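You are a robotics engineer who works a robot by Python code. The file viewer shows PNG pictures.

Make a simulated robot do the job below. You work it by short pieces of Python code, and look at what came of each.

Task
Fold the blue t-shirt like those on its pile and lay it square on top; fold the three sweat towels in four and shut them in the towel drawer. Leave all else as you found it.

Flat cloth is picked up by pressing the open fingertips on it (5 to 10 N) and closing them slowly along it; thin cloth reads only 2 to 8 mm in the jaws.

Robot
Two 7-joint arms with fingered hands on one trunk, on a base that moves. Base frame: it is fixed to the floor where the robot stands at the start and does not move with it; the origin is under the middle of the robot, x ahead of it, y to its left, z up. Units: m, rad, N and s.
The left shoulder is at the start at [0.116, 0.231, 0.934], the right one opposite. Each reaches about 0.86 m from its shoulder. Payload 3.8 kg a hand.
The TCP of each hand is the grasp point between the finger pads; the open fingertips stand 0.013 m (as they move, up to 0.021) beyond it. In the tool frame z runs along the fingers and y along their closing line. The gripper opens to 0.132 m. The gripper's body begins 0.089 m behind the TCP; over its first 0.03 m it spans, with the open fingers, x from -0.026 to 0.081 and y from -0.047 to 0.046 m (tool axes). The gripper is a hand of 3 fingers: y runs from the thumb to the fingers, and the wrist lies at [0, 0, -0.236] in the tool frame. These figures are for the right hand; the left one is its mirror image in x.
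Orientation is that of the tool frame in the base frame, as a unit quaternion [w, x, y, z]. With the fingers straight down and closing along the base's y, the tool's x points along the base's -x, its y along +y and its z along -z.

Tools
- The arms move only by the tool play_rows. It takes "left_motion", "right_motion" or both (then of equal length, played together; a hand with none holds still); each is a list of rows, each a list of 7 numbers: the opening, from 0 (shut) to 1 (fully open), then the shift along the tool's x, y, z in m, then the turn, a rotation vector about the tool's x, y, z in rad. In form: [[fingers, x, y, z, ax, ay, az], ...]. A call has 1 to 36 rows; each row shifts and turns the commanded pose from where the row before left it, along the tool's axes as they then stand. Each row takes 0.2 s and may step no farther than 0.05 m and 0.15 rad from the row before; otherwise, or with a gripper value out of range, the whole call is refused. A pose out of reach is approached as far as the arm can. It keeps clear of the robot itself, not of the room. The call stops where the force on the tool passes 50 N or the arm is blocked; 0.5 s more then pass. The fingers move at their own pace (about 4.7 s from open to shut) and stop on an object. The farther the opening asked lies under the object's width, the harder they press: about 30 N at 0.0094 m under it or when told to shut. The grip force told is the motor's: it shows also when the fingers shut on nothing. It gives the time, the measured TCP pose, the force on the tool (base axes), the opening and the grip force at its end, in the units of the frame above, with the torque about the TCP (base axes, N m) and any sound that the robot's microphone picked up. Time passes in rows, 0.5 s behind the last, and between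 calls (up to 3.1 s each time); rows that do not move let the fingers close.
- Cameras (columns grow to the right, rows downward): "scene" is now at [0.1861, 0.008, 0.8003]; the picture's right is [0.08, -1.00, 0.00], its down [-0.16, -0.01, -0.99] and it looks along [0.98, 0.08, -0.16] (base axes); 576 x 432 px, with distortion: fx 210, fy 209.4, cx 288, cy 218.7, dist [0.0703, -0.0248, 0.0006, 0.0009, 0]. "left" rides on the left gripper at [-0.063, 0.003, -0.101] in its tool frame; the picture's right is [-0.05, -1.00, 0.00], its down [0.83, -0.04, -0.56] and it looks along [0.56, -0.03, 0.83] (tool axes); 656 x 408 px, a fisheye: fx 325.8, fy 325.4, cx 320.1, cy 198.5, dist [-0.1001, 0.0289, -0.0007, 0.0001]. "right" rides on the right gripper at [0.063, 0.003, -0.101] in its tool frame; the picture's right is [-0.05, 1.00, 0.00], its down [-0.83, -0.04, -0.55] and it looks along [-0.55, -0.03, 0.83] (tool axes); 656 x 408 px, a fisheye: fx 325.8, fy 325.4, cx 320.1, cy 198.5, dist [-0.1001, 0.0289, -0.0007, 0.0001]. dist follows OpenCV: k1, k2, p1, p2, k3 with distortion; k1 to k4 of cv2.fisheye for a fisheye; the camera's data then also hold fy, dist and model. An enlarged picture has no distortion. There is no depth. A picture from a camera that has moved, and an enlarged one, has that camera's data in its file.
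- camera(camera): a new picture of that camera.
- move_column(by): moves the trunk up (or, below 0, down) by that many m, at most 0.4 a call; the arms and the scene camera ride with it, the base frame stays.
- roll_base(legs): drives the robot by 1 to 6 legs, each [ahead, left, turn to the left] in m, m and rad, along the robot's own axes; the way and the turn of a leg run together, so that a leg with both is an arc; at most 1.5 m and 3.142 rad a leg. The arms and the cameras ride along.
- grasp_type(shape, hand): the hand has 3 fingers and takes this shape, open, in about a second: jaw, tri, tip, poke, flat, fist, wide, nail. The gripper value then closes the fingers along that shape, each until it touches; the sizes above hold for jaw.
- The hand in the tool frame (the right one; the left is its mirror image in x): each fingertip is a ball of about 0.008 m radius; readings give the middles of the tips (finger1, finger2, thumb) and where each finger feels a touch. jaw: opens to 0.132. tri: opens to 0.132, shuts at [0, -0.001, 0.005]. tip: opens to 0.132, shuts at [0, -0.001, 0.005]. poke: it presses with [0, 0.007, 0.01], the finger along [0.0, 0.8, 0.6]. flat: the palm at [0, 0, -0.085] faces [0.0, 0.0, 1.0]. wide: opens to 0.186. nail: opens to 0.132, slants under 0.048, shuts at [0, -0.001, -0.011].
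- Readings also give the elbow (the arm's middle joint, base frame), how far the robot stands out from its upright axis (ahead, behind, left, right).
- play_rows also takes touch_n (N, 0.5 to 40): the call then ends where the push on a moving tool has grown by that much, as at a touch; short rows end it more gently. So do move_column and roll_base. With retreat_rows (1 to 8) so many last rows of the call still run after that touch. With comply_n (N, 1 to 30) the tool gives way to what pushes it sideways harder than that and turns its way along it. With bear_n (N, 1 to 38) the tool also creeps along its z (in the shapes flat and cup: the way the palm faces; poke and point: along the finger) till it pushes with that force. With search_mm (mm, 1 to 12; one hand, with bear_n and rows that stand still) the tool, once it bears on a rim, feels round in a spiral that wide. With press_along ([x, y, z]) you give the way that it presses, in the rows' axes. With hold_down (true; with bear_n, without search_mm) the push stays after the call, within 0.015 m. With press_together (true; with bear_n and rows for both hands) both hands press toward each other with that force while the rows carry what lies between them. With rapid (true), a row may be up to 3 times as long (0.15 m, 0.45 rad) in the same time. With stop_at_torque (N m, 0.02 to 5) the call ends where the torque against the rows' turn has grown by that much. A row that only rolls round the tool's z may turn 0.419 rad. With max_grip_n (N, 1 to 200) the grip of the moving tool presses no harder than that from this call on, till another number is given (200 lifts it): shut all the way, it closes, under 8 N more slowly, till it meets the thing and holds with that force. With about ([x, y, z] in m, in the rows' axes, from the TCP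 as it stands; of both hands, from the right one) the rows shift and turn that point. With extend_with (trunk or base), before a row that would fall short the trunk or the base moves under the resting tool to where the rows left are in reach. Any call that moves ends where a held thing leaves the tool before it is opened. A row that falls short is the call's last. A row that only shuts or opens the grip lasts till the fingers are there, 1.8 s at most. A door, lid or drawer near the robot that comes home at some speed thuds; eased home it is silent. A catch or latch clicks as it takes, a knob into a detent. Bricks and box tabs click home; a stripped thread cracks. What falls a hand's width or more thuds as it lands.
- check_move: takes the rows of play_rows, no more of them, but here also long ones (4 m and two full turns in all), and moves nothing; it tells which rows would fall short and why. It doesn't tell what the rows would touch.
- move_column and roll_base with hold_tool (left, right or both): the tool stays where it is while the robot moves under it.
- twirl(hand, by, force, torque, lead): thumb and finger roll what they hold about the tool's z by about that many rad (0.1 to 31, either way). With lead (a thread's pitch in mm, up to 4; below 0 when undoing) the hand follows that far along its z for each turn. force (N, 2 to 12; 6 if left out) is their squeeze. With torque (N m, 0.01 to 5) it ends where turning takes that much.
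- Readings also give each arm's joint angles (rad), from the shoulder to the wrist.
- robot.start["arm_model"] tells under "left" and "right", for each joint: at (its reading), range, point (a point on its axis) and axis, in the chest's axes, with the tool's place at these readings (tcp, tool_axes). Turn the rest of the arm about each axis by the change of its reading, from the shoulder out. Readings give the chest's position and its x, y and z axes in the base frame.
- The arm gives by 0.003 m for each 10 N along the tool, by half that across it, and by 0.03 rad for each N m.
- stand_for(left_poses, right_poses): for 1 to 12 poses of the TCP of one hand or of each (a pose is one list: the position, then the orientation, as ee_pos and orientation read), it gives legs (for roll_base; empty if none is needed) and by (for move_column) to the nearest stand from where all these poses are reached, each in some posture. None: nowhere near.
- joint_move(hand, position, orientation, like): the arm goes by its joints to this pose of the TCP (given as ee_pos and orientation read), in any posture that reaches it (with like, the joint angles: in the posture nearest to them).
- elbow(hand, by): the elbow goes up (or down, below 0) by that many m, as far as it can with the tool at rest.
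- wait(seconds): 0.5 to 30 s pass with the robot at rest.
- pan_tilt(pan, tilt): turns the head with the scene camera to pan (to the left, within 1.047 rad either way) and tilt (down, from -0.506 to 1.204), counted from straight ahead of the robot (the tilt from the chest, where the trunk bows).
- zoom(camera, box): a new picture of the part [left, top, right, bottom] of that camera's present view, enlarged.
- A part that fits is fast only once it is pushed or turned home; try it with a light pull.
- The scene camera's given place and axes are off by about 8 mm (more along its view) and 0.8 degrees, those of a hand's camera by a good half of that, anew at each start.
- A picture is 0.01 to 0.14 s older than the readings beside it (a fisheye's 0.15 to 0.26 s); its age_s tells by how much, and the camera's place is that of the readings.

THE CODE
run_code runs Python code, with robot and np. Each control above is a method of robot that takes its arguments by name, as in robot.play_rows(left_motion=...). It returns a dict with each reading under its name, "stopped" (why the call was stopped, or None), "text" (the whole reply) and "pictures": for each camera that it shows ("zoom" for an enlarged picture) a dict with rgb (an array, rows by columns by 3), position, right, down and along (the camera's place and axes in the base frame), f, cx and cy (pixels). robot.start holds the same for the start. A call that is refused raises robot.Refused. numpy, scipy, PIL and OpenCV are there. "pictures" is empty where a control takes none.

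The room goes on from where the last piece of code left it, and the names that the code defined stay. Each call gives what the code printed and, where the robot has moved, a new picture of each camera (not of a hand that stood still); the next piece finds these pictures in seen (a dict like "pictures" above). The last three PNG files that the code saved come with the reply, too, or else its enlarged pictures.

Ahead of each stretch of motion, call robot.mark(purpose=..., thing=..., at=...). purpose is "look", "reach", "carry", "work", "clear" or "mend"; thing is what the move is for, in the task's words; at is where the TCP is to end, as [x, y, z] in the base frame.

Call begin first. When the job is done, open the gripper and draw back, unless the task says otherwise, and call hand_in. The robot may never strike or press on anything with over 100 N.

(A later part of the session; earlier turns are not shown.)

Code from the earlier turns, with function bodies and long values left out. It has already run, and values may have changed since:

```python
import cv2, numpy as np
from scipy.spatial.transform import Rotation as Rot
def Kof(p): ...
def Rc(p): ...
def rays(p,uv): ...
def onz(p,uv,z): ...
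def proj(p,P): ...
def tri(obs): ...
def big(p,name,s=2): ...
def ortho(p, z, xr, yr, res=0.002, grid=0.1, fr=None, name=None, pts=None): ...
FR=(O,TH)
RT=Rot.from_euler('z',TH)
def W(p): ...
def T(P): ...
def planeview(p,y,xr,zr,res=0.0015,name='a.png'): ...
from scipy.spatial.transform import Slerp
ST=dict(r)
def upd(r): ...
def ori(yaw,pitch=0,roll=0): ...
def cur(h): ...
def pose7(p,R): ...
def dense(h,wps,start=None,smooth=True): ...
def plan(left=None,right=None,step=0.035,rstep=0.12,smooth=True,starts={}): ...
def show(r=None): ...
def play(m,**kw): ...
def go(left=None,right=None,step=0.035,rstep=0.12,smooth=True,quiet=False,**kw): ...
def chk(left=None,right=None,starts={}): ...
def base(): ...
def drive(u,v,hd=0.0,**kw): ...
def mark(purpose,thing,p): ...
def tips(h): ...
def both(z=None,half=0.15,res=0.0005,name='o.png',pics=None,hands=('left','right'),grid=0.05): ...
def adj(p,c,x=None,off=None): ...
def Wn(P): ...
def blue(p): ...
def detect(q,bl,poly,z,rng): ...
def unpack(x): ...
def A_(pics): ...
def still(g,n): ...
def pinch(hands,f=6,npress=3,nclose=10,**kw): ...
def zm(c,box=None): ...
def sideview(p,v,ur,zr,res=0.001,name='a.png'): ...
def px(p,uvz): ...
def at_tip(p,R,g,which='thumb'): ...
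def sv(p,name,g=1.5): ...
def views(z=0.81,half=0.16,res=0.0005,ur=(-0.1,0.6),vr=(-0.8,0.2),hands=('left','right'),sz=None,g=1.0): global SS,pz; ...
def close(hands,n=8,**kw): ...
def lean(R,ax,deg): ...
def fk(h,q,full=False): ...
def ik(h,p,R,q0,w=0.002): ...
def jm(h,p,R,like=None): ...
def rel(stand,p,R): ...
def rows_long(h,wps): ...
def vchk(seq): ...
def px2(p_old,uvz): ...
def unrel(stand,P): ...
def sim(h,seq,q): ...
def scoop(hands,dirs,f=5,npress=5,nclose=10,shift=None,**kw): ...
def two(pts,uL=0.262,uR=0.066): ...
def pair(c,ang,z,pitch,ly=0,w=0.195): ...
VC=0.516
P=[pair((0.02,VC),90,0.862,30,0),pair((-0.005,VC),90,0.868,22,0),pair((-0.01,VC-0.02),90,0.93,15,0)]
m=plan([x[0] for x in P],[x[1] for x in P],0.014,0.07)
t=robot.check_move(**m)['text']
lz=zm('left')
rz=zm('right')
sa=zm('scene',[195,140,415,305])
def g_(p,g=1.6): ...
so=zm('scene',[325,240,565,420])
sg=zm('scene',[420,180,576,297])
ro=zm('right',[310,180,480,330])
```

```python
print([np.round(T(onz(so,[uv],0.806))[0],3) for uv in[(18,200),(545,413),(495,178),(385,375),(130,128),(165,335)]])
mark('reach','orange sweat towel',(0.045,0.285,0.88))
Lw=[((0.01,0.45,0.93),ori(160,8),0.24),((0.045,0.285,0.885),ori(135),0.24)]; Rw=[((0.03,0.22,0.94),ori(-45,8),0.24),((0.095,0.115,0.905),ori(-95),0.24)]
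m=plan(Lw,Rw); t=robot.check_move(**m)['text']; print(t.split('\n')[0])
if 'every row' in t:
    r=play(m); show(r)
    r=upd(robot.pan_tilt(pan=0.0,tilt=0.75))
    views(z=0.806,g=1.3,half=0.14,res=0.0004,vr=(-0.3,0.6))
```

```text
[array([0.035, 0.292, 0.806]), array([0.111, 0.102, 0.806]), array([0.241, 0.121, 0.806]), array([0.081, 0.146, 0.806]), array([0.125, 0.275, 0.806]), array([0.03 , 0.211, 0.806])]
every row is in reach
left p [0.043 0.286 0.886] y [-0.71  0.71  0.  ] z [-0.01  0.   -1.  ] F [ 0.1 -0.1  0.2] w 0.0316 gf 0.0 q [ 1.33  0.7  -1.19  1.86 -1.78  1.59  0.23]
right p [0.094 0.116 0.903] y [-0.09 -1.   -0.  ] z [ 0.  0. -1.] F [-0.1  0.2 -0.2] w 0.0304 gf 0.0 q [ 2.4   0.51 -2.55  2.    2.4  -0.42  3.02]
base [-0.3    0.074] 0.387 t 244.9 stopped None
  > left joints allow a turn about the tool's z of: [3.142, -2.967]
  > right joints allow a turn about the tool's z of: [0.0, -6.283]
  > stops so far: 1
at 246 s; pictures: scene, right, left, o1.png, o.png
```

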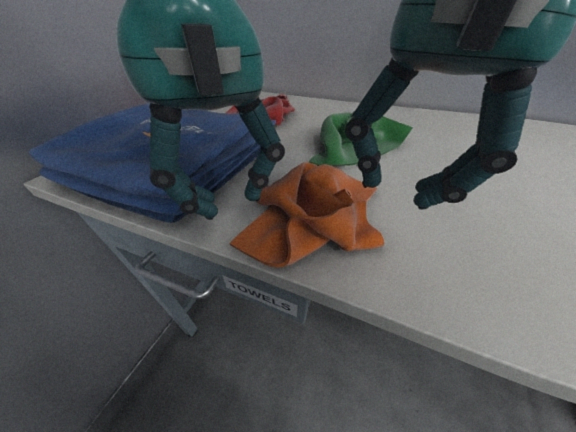

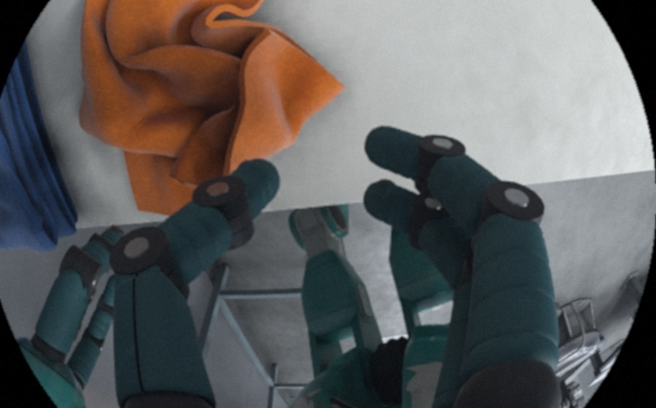

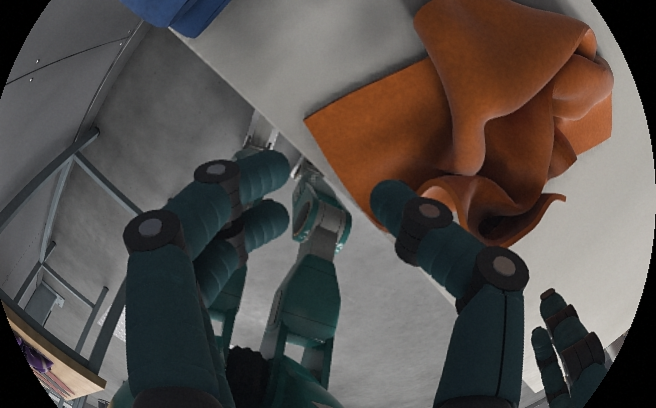

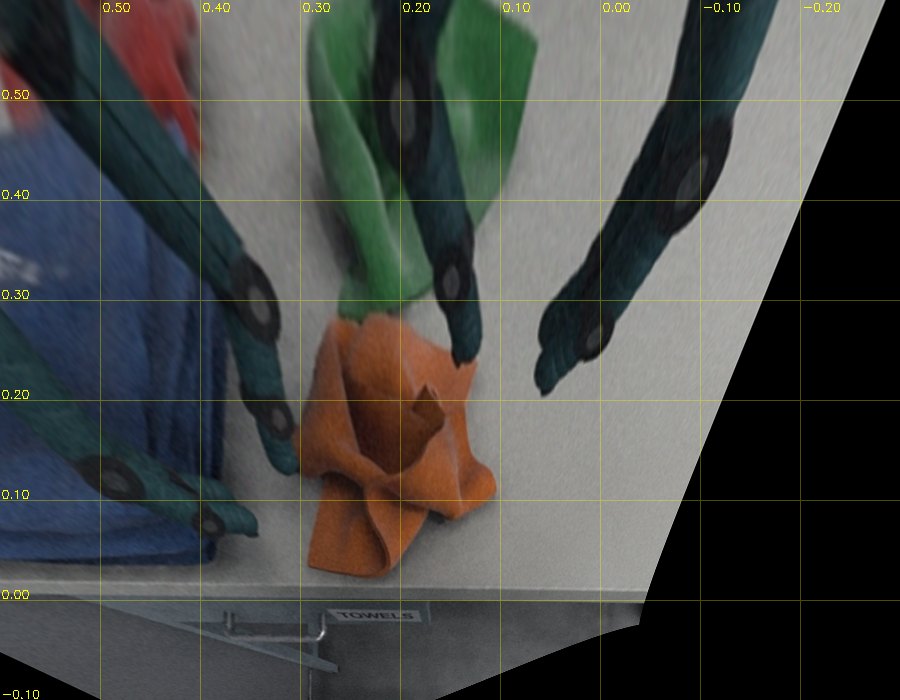

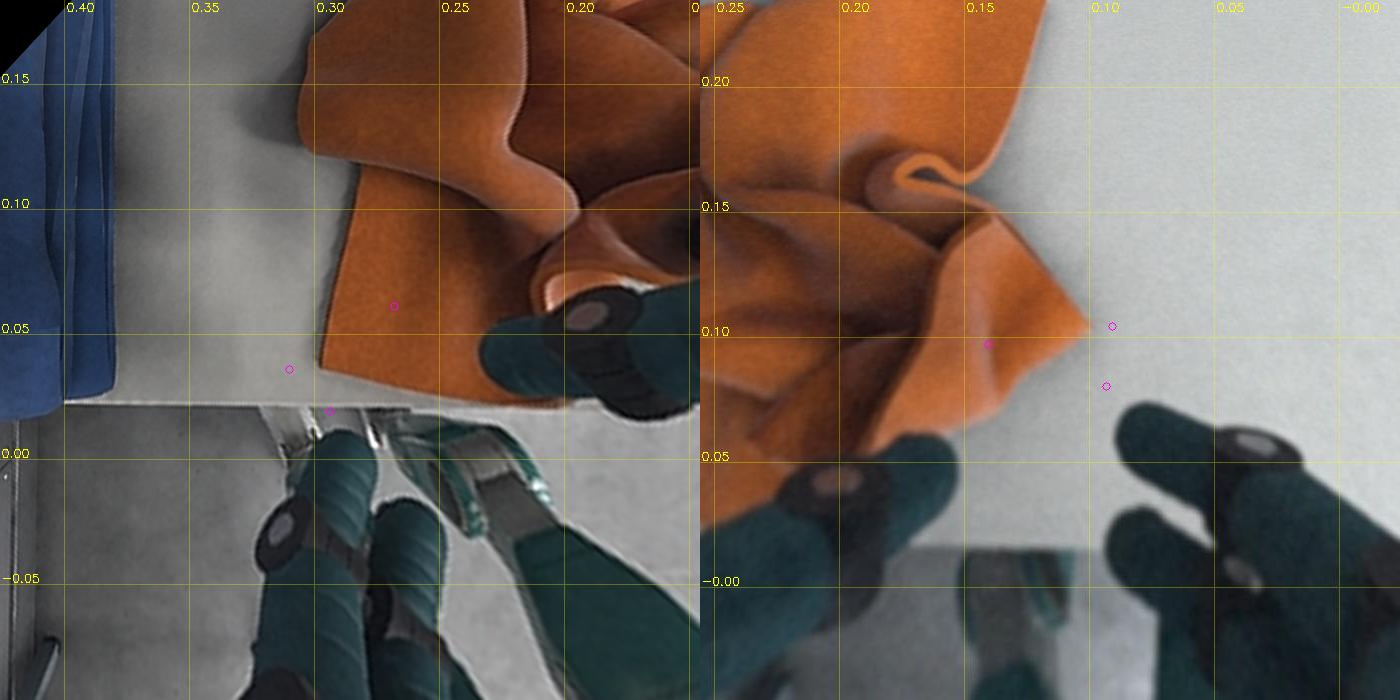

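```python
so=zm('scene',[270,160,400,270]); ro=zm('right',[170,0,370,190]); lo=zm('left',[420,110,600,270])
sv(so,'a.png',1.7); sv(ro,'b.png',1.4); sv(lo,'c.png',1.9)
```

```text
at 246 s; pictures: a.png, b.png, c.png
```

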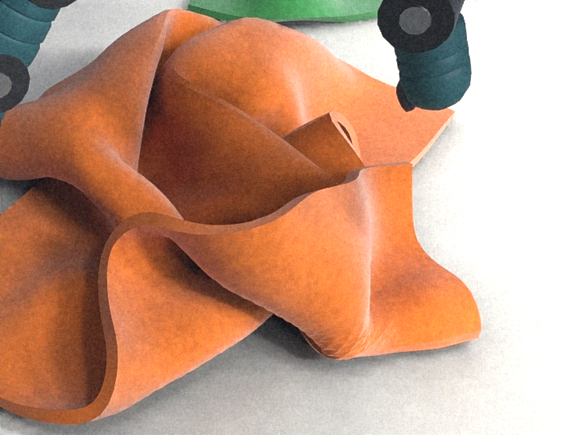

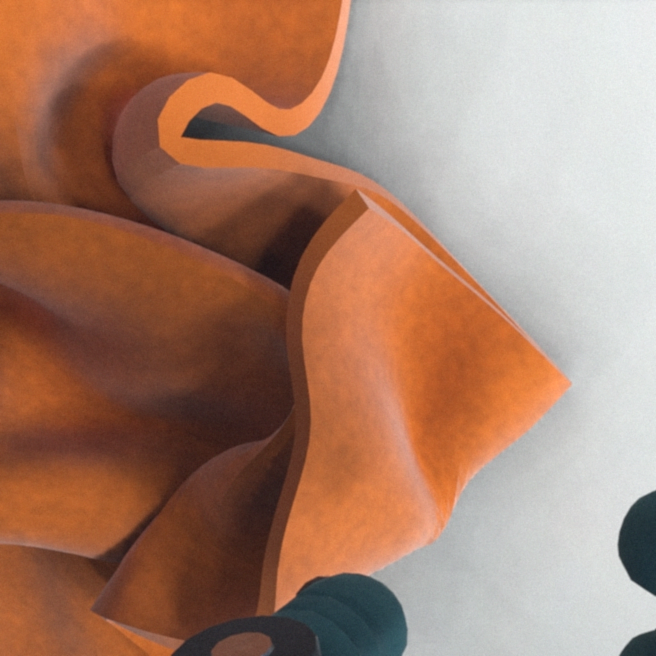

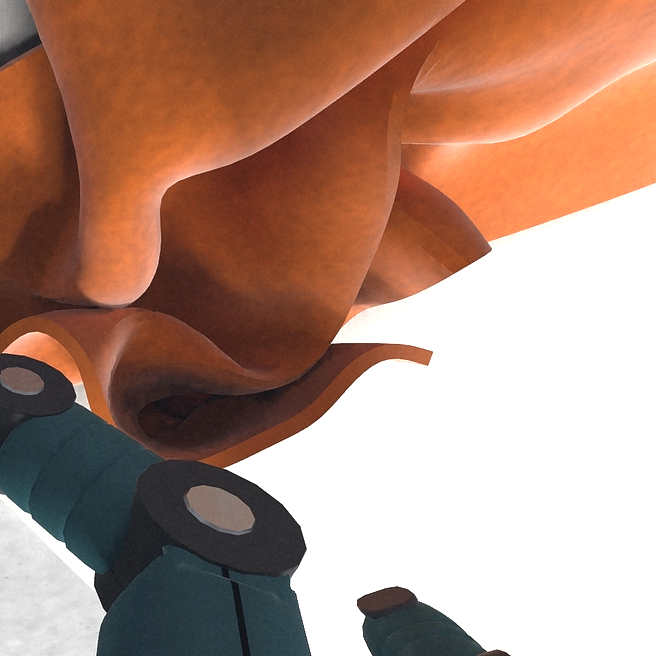

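```python
for o in[[(so,(411,165)),(ro,(360,192)),(lo,(431,358))],[(so,(358,175)),(ro,(297,290)),(lo,(375,353))],[(so,(478,335)),(ro,(571,382))],[(so,(335,115)),(ro,(165,130)),(lo,(491,249))],[(so,(240,228)),(ro,(272,560))]]:
    X,e=tri(o); print(T(X),e)
print(T(ST['right_elbow']))
```

```text
[0.1531 0.1375 0.8339] [array([0.8, 5.7]), array([-17.3, -17.6]), array([-2.6,  9.3])]
[0.1396 0.1536 0.8355] [array([3.8, 3.7]), array([-20.5, -18.4]), array([-9.1,  9.5])]
[0.1055 0.1017 0.8097] [array([8.8, 2.9]), array([-11.9,  -0.5])]
[0.1692 0.1689 0.837 ] [array([-0.6,  5. ]), array([-29.6, -34.6]), array([-15.7,  17.3])]
[0.0854 0.1776 0.8444] [array([22.1, 14.3]), array([-37.8,   4.8])]
[ 0.0435 -0.0196  1.402 ]
at 246 s; pictures: none, as the robot has not moved
```

```python
def tilt(R,d,deg):
    d=np.array([d[0],d[1],0.]); d/=np.linalg.norm(d); return Rot.from_rotvec(np.cross([0,0,-1.],d)*np.radians(deg))*R
def dirv(a): return np.array([np.cos(np.radians(a)),np.sin(np.radians(a))])
d=dirv(-68); Rl=tilt(ori(112),d,5)
mark('reach','orange sweat towel',(0.056,0.285,0.82))
r=go([((0.056,0.285,0.86),Rl,0.24),((0.056,0.285,0.824),)],[((0.08,0.03,0.93),ori(-50)),((0.07,-0.06,0.95),ori(-10))],step=0.016,rstep=0.13,quiet=True)
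r=scoop(['left'],[d],f=5,shift=0.010,nclose=8,max_grip_n=14)
```

```text
left p [0.061 0.275 0.816] y [-0.37  0.92 -0.09] z [ 0.04 -0.08 -1.  ] F [-0.4  1.3  5.7] w 0.0012 gf 14.5 q [ 1.24  0.66 -1.27  1.75 -1.88  1.39 -0.25]
right p [ 0.07  -0.061  0.95 ] y [ 0.99 -0.17 -0.  ] z [-0. -0. -1.] F [-0.   0.4 -0.1] w 0.0304 gf 0.1 q [ 2.26  1.44 -2.33  2.43  1.66 -0.97  1.74]
base [-0.3    0.074] 0.387 t 252.4 stopped None
  > left_mean force: [0.42, 1.26, 5.79]
  > right_mean force: [0.24, 0.39, -0.17]
  > left joints allow a turn about the tool's z of: [2.793, -3.665]
  > stops so far: 1
at 252 s; pictures: scene, right, left
```

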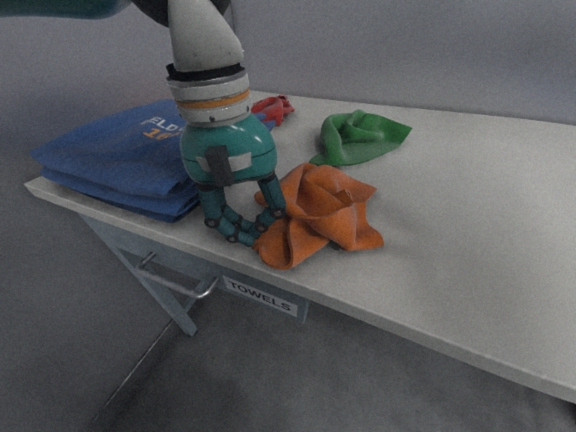

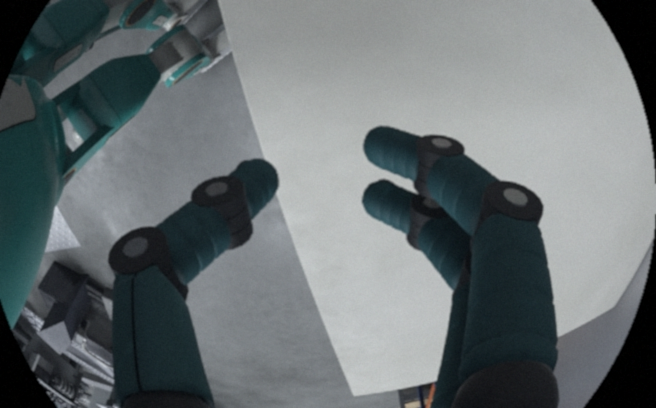

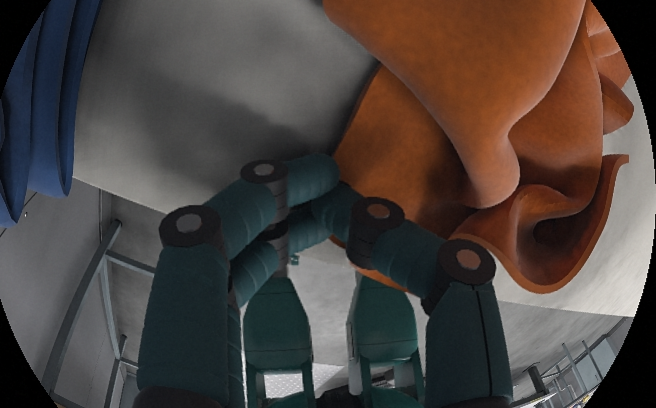

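```python
mark('mend','orange sweat towel',(0.065,0.262,0.82))
r=go([((0.06,0.285,0.85),ori(115),0.0),((0.06,0.275,0.86),ori(115),0.3)],None,step=0.006)
views(z=0.808,g=1.5,half=0.1,res=0.0003,vr=(-0.3,0.6),hands=('left',))
```

```text
left p [0.061 0.283 0.834] y [-0.39  0.92 -0.05] z [ 0.02 -0.04 -1.  ] F [ 0.1 -0.2 -0.1] w 0.0 gf 13.9 q [ 1.27  0.67 -1.26  1.77 -1.86  1.44 -0.22]
right p [ 0.07  -0.061  0.95 ] y [ 0.99 -0.17 -0.  ] z [-0. -0. -1.] F [ 0.1  0.4 -0.1] w 0.0304 gf 0.0 q [ 2.26  1.44 -2.33  2.43  1.66 -0.97  1.74]
base [-0.3    0.074] 0.387 t 253.4 stopped stopped in row 4 (left hand): the held thing left the tool; the commanded pose is now the measured one
  > left joints allow a turn about the tool's z of: [2.793, -3.491]
  > stops so far: 1
  > stopped in row 4 (left hand): the held thing left the tool; the commanded pose is now the measured one
at 253 s; pictures: scene, left, o1.png, o.png
```

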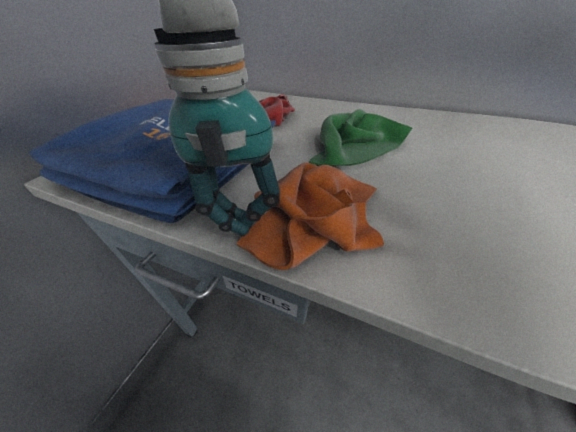

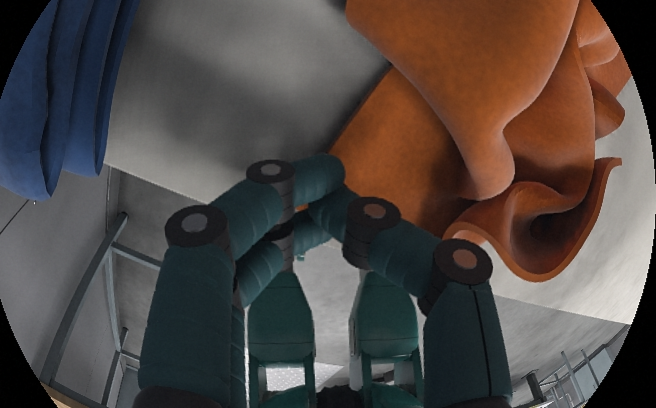

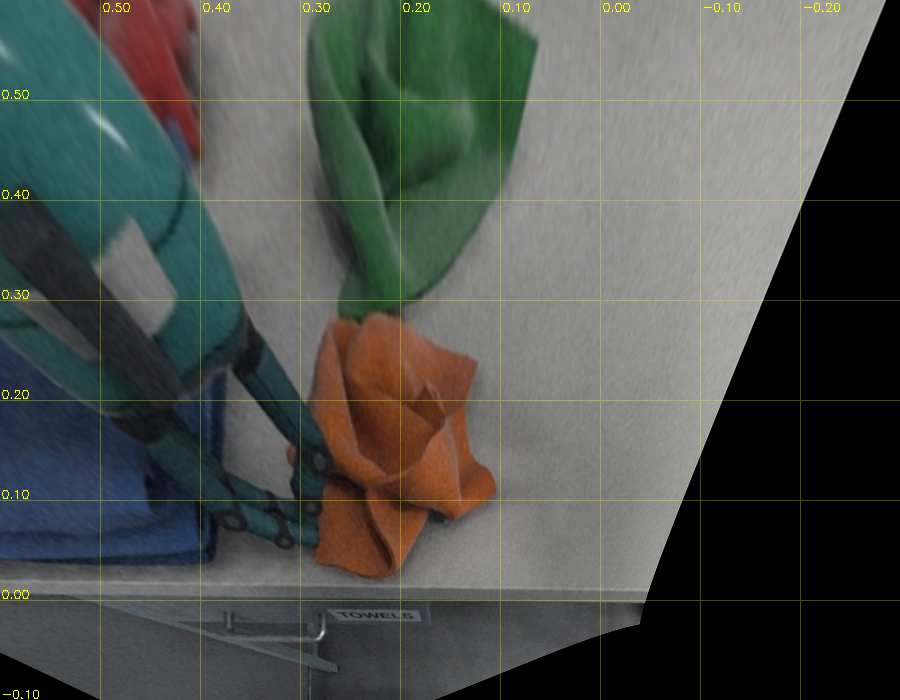

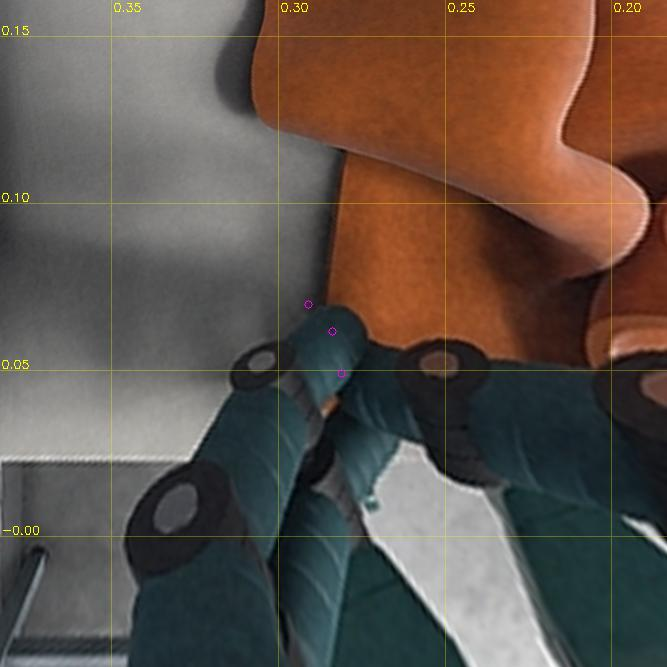

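```python
Rl=tilt(ori(112),d,-2)
r=go([((0.060,0.273,0.838),Rl,0.3)],None,step=0.0016,quiet=True)
r=go([((0.060,0.273,0.822),Rl,0.3)],None,step=0.008,quiet=True)
r=scoop(['left'],[d],f=7,shift=0.004,nclose=10,max_grip_n=14)
```

```text
left p [0.061 0.269 0.816] y [-0.37  0.93  0.03] z [-0.01  0.03 -1.  ] F [-0.6  0.   6.9] w 0.0101 gf 13.6 q [ 1.3   0.58 -1.31  1.69 -1.88  1.49 -0.2 ]
right p [ 0.07  -0.061  0.951] y [ 0.99 -0.17 -0.  ] z [-0. -0. -1.] F [-0.2  0.2  0.2] w 0.0304 gf 0.0 q [ 2.26  1.44 -2.33  2.43  1.66 -0.97  1.74]
base [-0.3    0.074] 0.387 t 262.3 stopped None
  > left_mean force: [-0.5, 0.13, 6.93]
  > right_mean force: [0.12, 0.31, 0.09]
  > left joints allow a turn about the tool's z of: [2.793, -3.491]
  > stops so far: 1
at 262 s; pictures: scene, left
```

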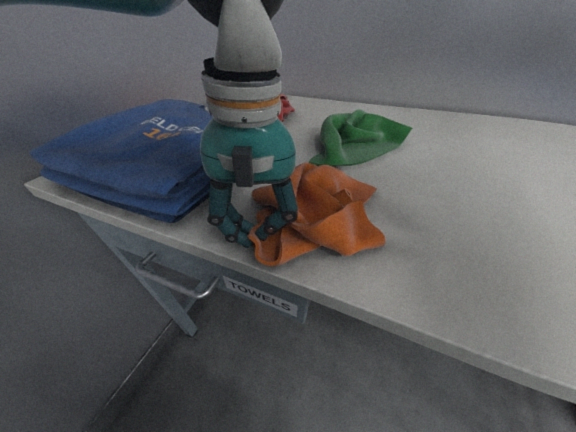

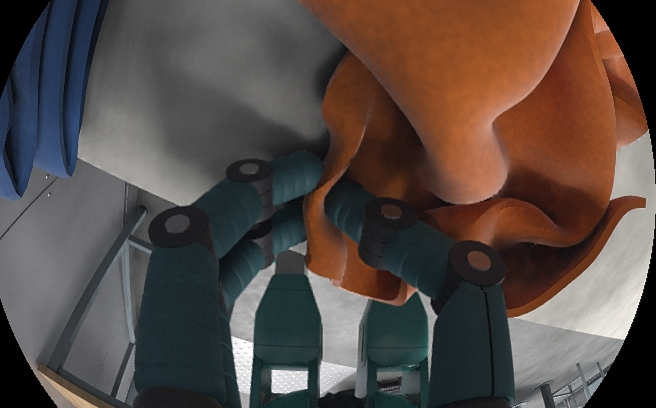

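```python
mark('carry','orange sweat towel',(0.08,-0.14,1.21))
Lw=[((0.07,0.26,0.88),ori(118,3)),((0.11,0.23,1.03),ori(145,18)),((0.14,0.225,1.22),ori(180,45))]
m=plan(Lw,None,0.03); t=robot.check_move(**m)['text']; print(t.split('\n')[0])
if 'every row' in t:
    r=play(m); show(r)
    r=drive(-0.38,-0.175,0)
    r=upd(robot.pan_tilt(pan=0.0,tilt=0.25)); print(T(ST['right_elbow']))
```

```text
every row is in reach
left p [0.14  0.225 1.217] y [-0.71 -0.   -0.71] z [ 0.71 -0.   -0.71] F [ 0.5  0.  -0.3] w 0.0082 gf 14.2 q [ 1.75  0.68 -0.81  1.97 -2.    1.72  1.17]
right p [ 0.07  -0.061  0.95 ] y [ 0.99 -0.17 -0.  ] z [-0. -0. -1.] F [-0.1 -0.   0.1] w 0.0304 gf 0.1 q [ 2.26  1.44 -2.33  2.43  1.66 -0.97  1.74]
base [-0.3    0.074] 0.387 t 265.6 stopped None
  > left joints allow a turn about the tool's z of: [4.189, -1.92]
  > stops so far: 1
left p [ 0.085 -0.202  1.217] y [-0.65  0.27 -0.71] z [ 0.66 -0.27 -0.71] F [ 0.7  0.  -0.3] w 0.0078 gf 14.0 q [ 1.75  0.68 -0.81  1.97 -2.    1.72  1.17]
right p [-0.087 -0.439  0.95 ] y [ 0.85 -0.53 -0.  ] z [-0. -0. -1.] F [ 0.1  0.1 -0.1] w 0.0304 gf 0.1 q [ 2.26  1.44 -2.33  2.43  1.66 -0.97  1.74]
base [-0.379 -0.174] -0.001 t 268.6 stopped None
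  > stops so far: 1
[-0.206  -0.6565  1.353 ]
at 270 s; pictures: scene, right, left
```

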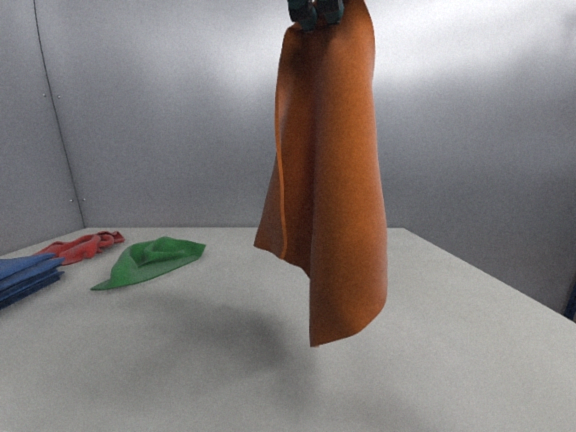

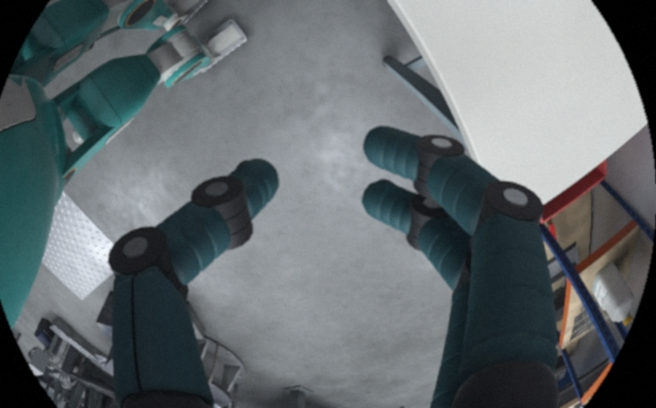

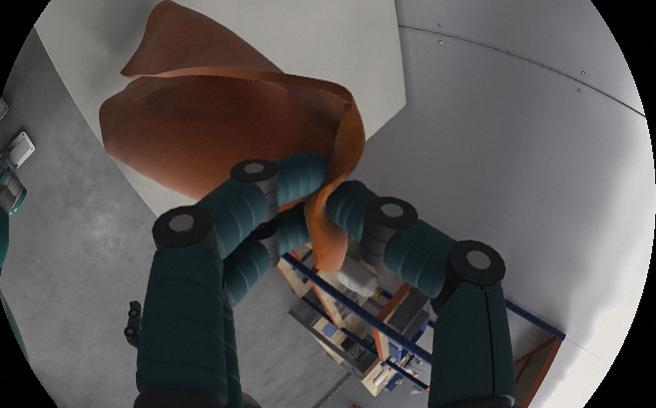

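```python
so=zm('scene',[200,190,430,362]); lo=zm('left',[80,0,380,230]); s2_=zm('scene',[230,0,430,200])
sv(so,'a.png',1.6); sv(lo,'b.png',1.8); sv(s2_,'c.png',1.6)
```

```text
at 273 s; pictures: a.png, b.png, c.png
```

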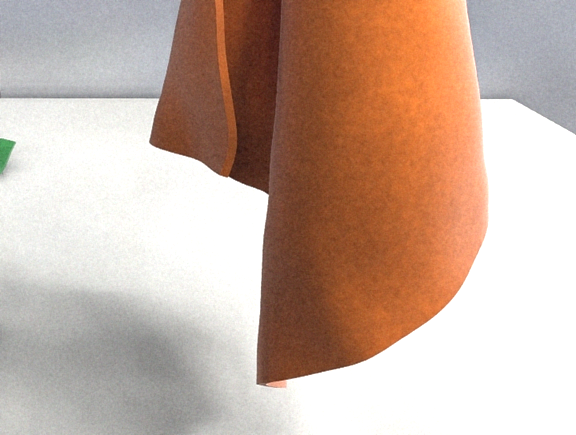

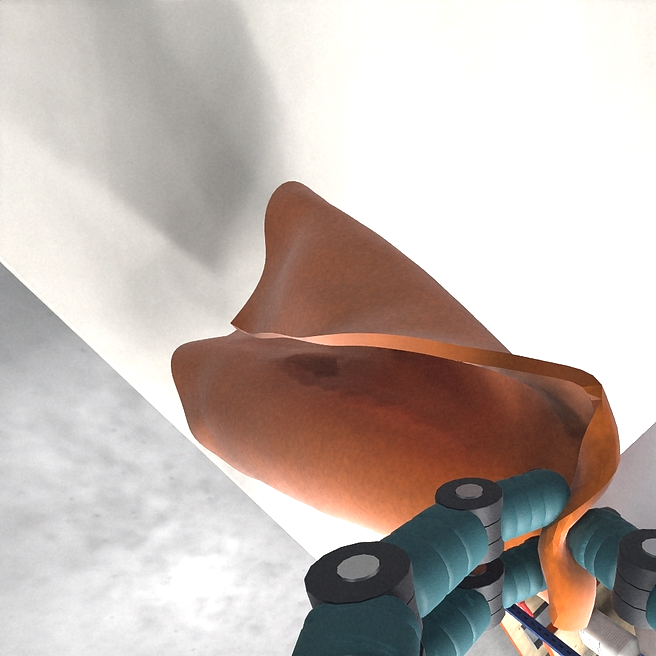

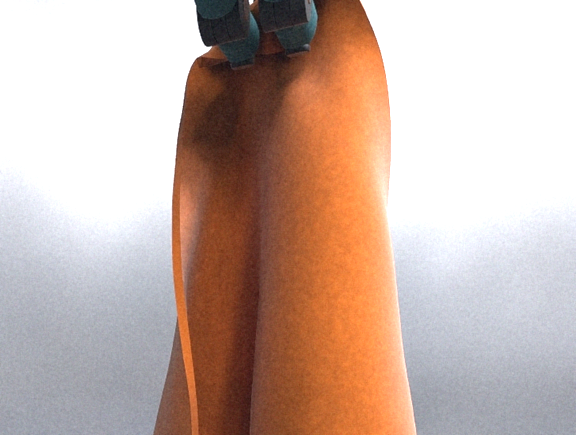

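```python
for o in[[(so,(228,176)),(lo,(232,323))],[(so,(150,143)),(lo,(290,182))],[(so,(258,383)),(lo,(172,360))],[(s2_,(195,60)),(lo,(597,380))]]:
    X,e=tri(o); print(T(X),e)
```

```text
[ 0.0809 -0.1755  0.9725] [array([-6.3,  1.4]), array([4.8, 5.3])]
[ 0.1535 -0.1319  0.9602] [array([-2.4,  0.4]), array([2.3, 2.9])]
[ 0.0456 -0.1914  0.8903] [array([ 0.6, -0.2]), array([-0.4, -0.3])]
[ 0.1138 -0.1727  1.211 ] [array([-5.1,  4.1]), array([ 3.6, 10.6])]
at 273 s; pictures: none, as the robot has not moved
```

```python
mark('reach','orange sweat towel',(0.12,-0.36,1.0))
r=upd(robot.elbow(hand='right',by=-0.15)); print(T(ST['right_elbow']))
Rw=[((0.12,-0.37,1.0),ori(10,0,60),0.4)]
m=plan(None,Rw); t=robot.check_move(**m)['text']; print(t.split('\n')[0])
if 'every row' in t:
    r=play(m); show(r)
```

```text
[-0.2189 -0.7059  1.2019]
every row is in reach
left p [ 0.086 -0.201  1.217] y [-0.65  0.27 -0.71] z [ 0.66 -0.27 -0.71] F [ 0.3 -0.1 -0.1] w 0.0078 gf 14.1 q [ 1.74  0.68 -0.81  1.97 -2.    1.72  1.16]
right p [ 0.121 -0.369  0.999] y [0.99 0.09 0.15] z [-0.01  0.87 -0.5 ] F [-0.1  0.6 -0.4] w 0.0526 gf 0.2 q [ 0.89  1.06 -0.58  1.4   2.23 -1.32  0.12]
base [-0.379 -0.174] -0.001 t 278.2 stopped None
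  > right joints allow a turn about the tool's z of: [3.142, -3.316]
  > stops so far: 1
at 278 s; pictures: scene, right
```

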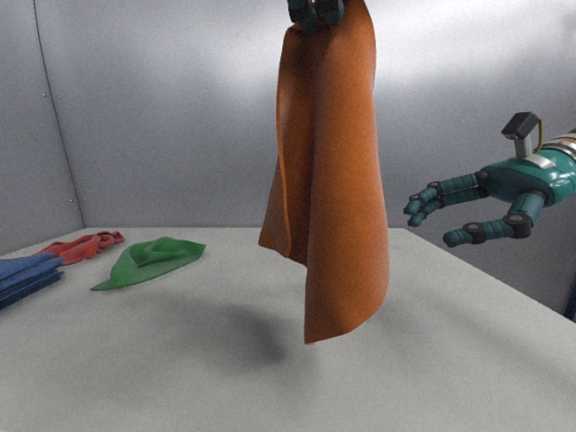

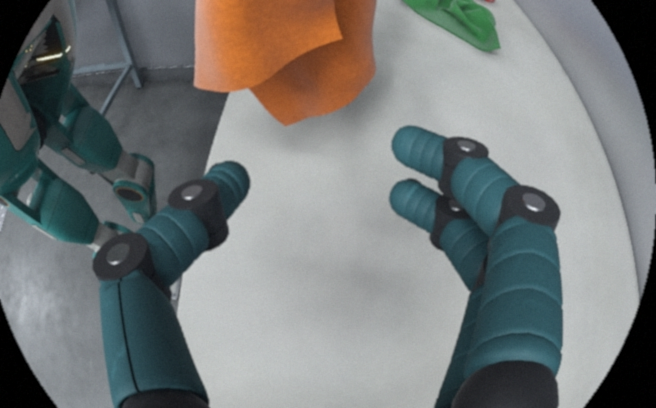

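```python
RA=zm('right',[150,0,450,140]); sv(RA,'a.png',1.3); RW=zm('right'); sv(RW,'b.png',1.3); SS=A_(seen)
print([np.round(T(onz(SS['right'],[(342,41)],z))[0],3) for z in(0.95,0.965,0.98)], T(SS['right']['position']))
for o in[[(SS['right'],(287,125)),(SS['scene'],(312,345))],[(SS['right'],(195,87)),(SS['scene'],(350,333))]]:
    X,e=tri(o); print(T(X),e)
```

```text
[array([ 0.134, -0.206,  0.95 ]), array([ 0.132, -0.228,  0.965]), array([ 0.13 , -0.249,  0.98 ])] [ 0.1126 -0.4269  1.1027]
[ 0.0942 -0.2101  0.8356] [array([ 0.4, -0.5]), array([0.3, 0.4])]
[ 0.0197 -0.2389  0.9204] [array([ 4.4, -4.6]), array([4.8, 4.6])]
at 279 s; pictures: a.png, b.png
```

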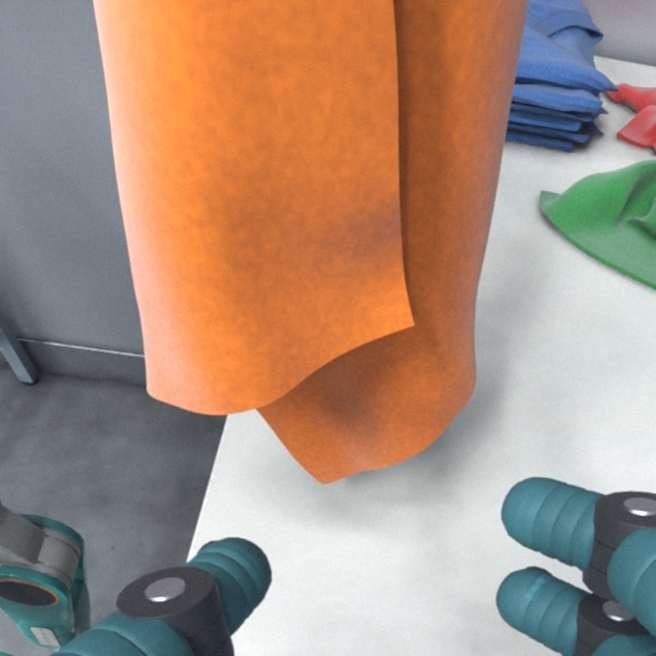

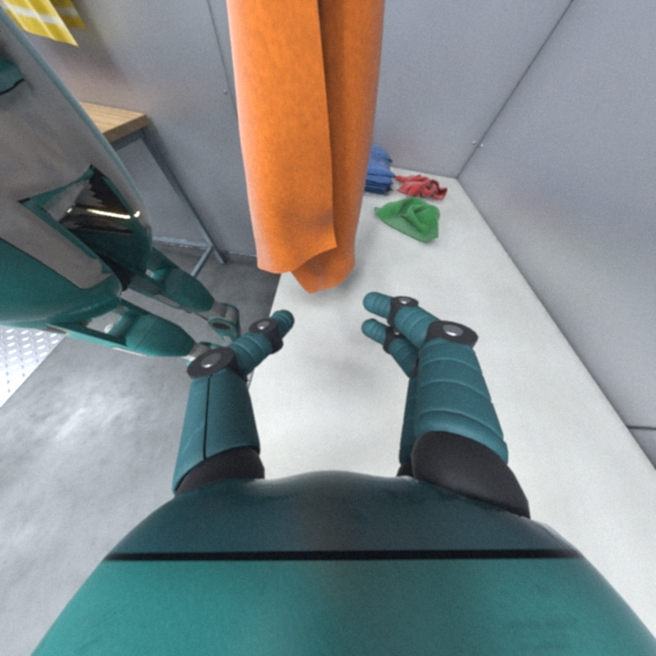

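```python
pL,RL=cur('left')
Lw=[((0.10,-0.15,1.217),Rot.from_euler('z',-80,degrees=True)*RL)]; Rw=[((0.09,-0.32,0.975),ori(0,0,70),0.35)]
m=plan(Lw,Rw,0.02,0.08); t=robot.check_move(**m)['text']; print(t.split('\n')[0])
if 'every row' in t:
    r=play(m); show(r)
```

```text
every row is in reach
left p [ 0.1   -0.15   1.217] y [ 0.15  0.69 -0.71] z [-0.15 -0.69 -0.7 ] F [ 0.5 -0.1 -0.3] w 0.0078 gf 13.7 q [ 1.52  0.7  -0.51  1.32 -1.2   1.7  -0.7 ]
right p [ 0.09  -0.321  0.974] y [ 1.   -0.01  0.  ] z [ 0.01  0.94 -0.35] F [ 0.2  0.7 -0.1] w 0.0456 gf 0.0 q [ 0.74  1.02 -0.58  1.55  2.31 -1.13  0.22]
base [-0.379 -0.174] -0.001 t 282.7 stopped None
  > left joints allow a turn about the tool's z of: [2.269, -4.712]
  > right joints allow a turn about the tool's z of: [3.142, -3.491]
  > stops so far: 1
at 283 s; pictures: scene, right, left
```

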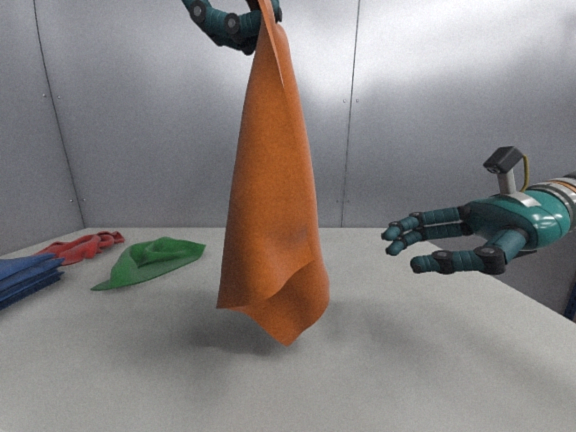

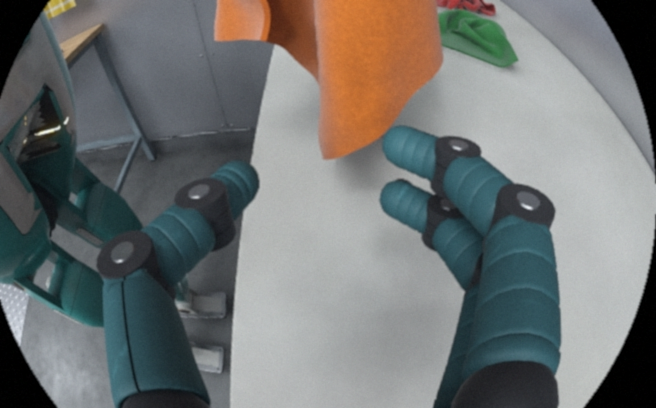

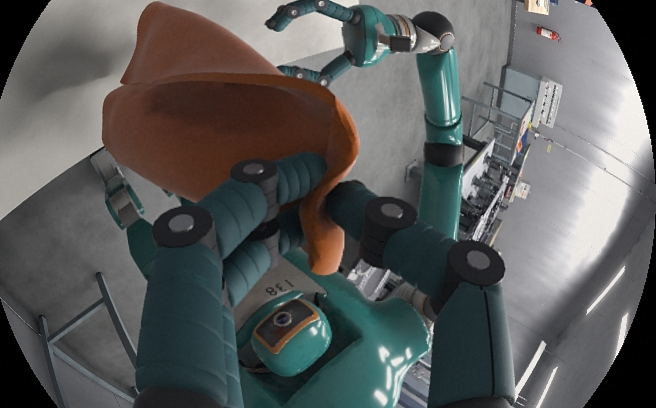

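```python
so=zm('scene',[220,200,380,320]); ro=zm('right',[180,0,400,120]); sv(so,'a.png',1.6); sv(ro,'b.png',1.3); print(so['f'],ro['f'])
```

```text
764.3 743.5
at 285 s; pictures: a.png, b.png
```

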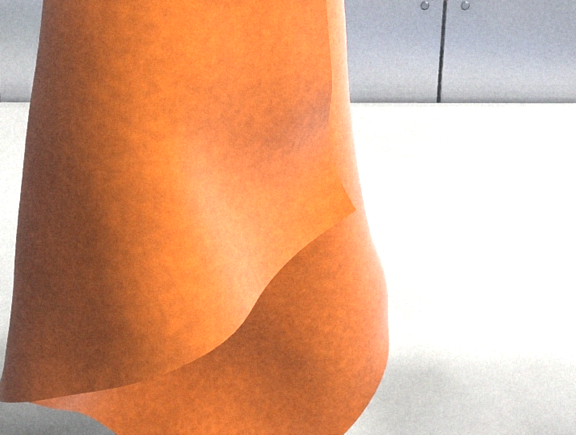

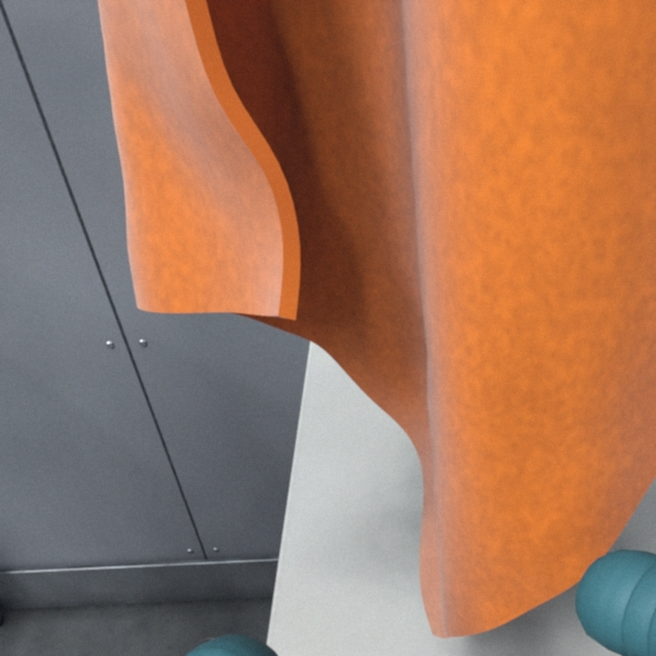

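```python
for o in[[(so,(355,209)),(ro,(288,319))],[(so,(329,140)),(ro,(240,120))],[(so,(2,400)),(ro,(138,308))],[(so,(385,340)),(ro,(520,380))]]:
    X,e=tri(o); print(T(X),e)
def onv(p,uv,v):
    d=RT.inv().apply(rays(p,[uv])[0]); o=T(p['position']); return o+d*(v-o[1])/d[1]
print('cone near side',[np.round(onv(ro,(410,200),v),3) for v in(-0.2,-0.18,-0.16)])
print('flap',[np.round(onv(ro,(215,200),v),3) for v in(-0.19,-0.17,-0.15)])
```

```text
[ 0.0599 -0.2092  0.9825] [array([3.5, 6.7]), array([ 2.9, -9.4])]
[ 0.0532 -0.1976  1.0126] [array([ -4. , -12.2]), array([-2.9, 20.5])]
[-0.001  -0.1231  0.9562] [array([18.6, 40.2]), array([  7.1, -30.7])]
[ 0.101  -0.2162  0.9413] [array([-29.6, -70.5]), array([-55. ,  86.5])]
cone near side [array([ 0.09, -0.2 ,  1.  ]), array([ 0.09 , -0.18 ,  0.993]), array([ 0.09 , -0.16 ,  0.987])]
flap [array([ 0.044, -0.19 ,  0.999]), array([ 0.039, -0.17 ,  0.993]), array([ 0.035, -0.15 ,  0.986])]
at 285 s; pictures: none, as the robot has not moved
```

```python
Rr=ori(0,0,90)
r=go(None,[((0.052,-0.245,0.993),Rr,0.27)],step=0.02)
so=zm('scene',[240,200,400,320]); ro=zm('right',[180,20,460,260]); sv(so,'a.png',1.6); sv(ro,'b.png',1.3)
print([np.round(proj(ro,W(p))[0]) for p in[(0.06,-0.209,0.981),(0.05,-0.183,0.993),(0.078,-0.183,1.005),(0.078,-0.183,0.981),(0.025,-0.183,0.993)]])
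```

```text
left p [ 0.1   -0.15   1.217] y [ 0.15  0.69 -0.71] z [-0.15 -0.69 -0.71] F [ 0.3 -0.  -0.5] w 0.0078 gf 13.9 q [ 1.53  0.7  -0.51  1.32 -1.2   1.7  -0.7 ]
right p [ 0.052 -0.245  0.994] y [ 1.  0. -0.] z [-0.  1.  0.] F [-0.1  0.9 -0.7] w 0.0367 gf 0.1 q [ 0.57  0.82 -0.5   1.66  2.44 -1.    0.1 ]
base [-0.379 -0.174] -0.001 t 286.7 stopped None
  > right joints allow a turn about the tool's z of: [3.142, -3.316]
  > stops so far: 1
[array([363., 419.]), array([322., 340.]), array([422., 293.]), array([419., 374.]), array([236., 345.])]
at 287 s; pictures: scene, right, a.png, b.png
```

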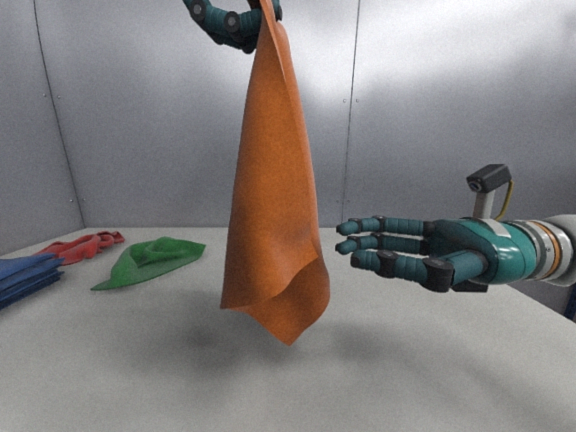

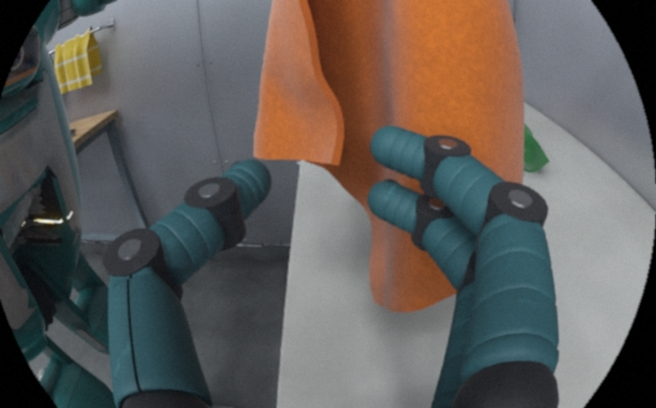

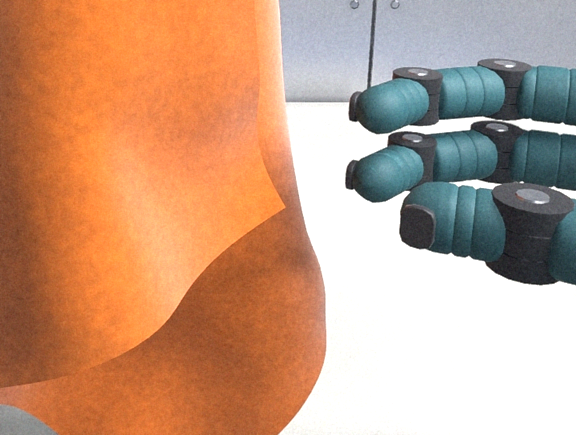

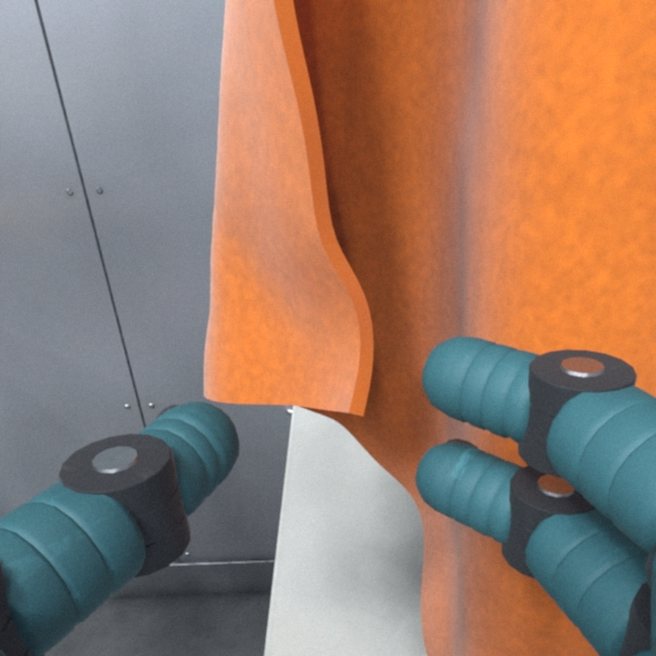

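```python
r=go(None,[((0.05,-0.186,0.997),Rr,0.27)],step=0.015,quiet=True)
close(['right'],n=6,max_grip_n=14)
```

```text
left p [ 0.1   -0.15   1.217] y [ 0.15  0.69 -0.71] z [-0.15 -0.69 -0.71] F [ 0.5 -0.1 -0.4] w 0.0078 gf 13.4 q [ 1.52  0.7  -0.51  1.32 -1.2   1.7  -0.7 ]
right p [ 0.05  -0.186  0.997] y [ 1. -0.  0.] z [ 0.  1. -0.] F [-0.1  0.7  0. ] w 0.0078 gf 14.9 q [ 0.63  0.73 -0.58  1.7   2.35 -0.87  0.17]
base [-0.379 -0.174] -0.001 t 292.5 stopped None
  > left_mean force: [0.57, -0.21, -0.37]
  > right_mean force: [0.1, 0.77, -0.06]
  > right joints allow a turn about the tool's z of: [3.142, -3.316]
  > stops so far: 1
at 293 s; pictures: scene, right
```

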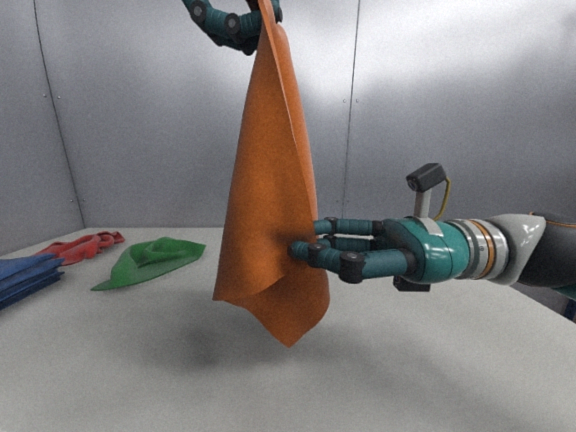

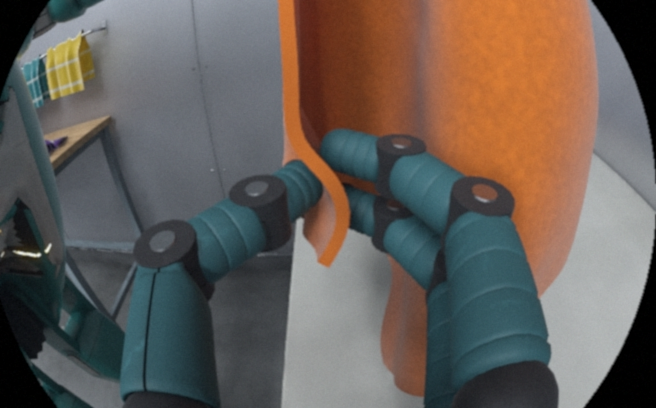

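```python
def o2(yaw,pitch,roll): return Rot.from_euler('y',-np.radians(pitch))*ori(yaw,0,roll)
mark('work','orange sweat towel',(0.17,-0.06,1.13))
RLf=o2(180,25,-50); RRf=o2(0,25,18); pL,RL=cur('left'); pR,RR=cur('right')
def sl(a,b,t): return Slerp([0,1],Rot.concatenate([a,b]))([t])[0]
Lw=[((0.14,-0.09,1.185),sl(RL,RLf,0.5)),((0.18,-0.061,1.125),RLf)]; Rw=[((0.11,-0.25,1.03),sl(RR,RRf,0.5)),((0.18,-0.289,1.125),RRf)]
m=plan(Lw,Rw,0.02,0.09); t=robot.check_move(**m)['text']; print(t.split('\n')[0])
if 'every row' in t:
    r=play(m); show(r)
```

```text
every row is in reach
left p [ 0.18  -0.061  1.125] y [-0.9   0.01 -0.43] z [ 0.27 -0.77 -0.58] F [ 0.8 -0.2  0. ] w 0.0074 gf 13.8 q [ 1.15  0.96 -0.51  1.57 -1.34  1.21  0.5 ]
right p [ 0.181 -0.29   1.125] y [ 0.91 -0.    0.42] z [ 0.4   0.31 -0.86] F [ 0.5  0.6 -0.5] w 0.007 gf 13.6 q [ 1.63  1.04 -1.05  1.67  1.56 -1.3   0.95]
base [-0.379 -0.174] -0.001 t 296.6 stopped None
  > left joints allow a turn about the tool's z of: [3.491, -2.618]
  > right joints allow a turn about the tool's z of: [1.92, -3.84]
  > stops so far: 1
at 297 s; pictures: scene, right, left
```

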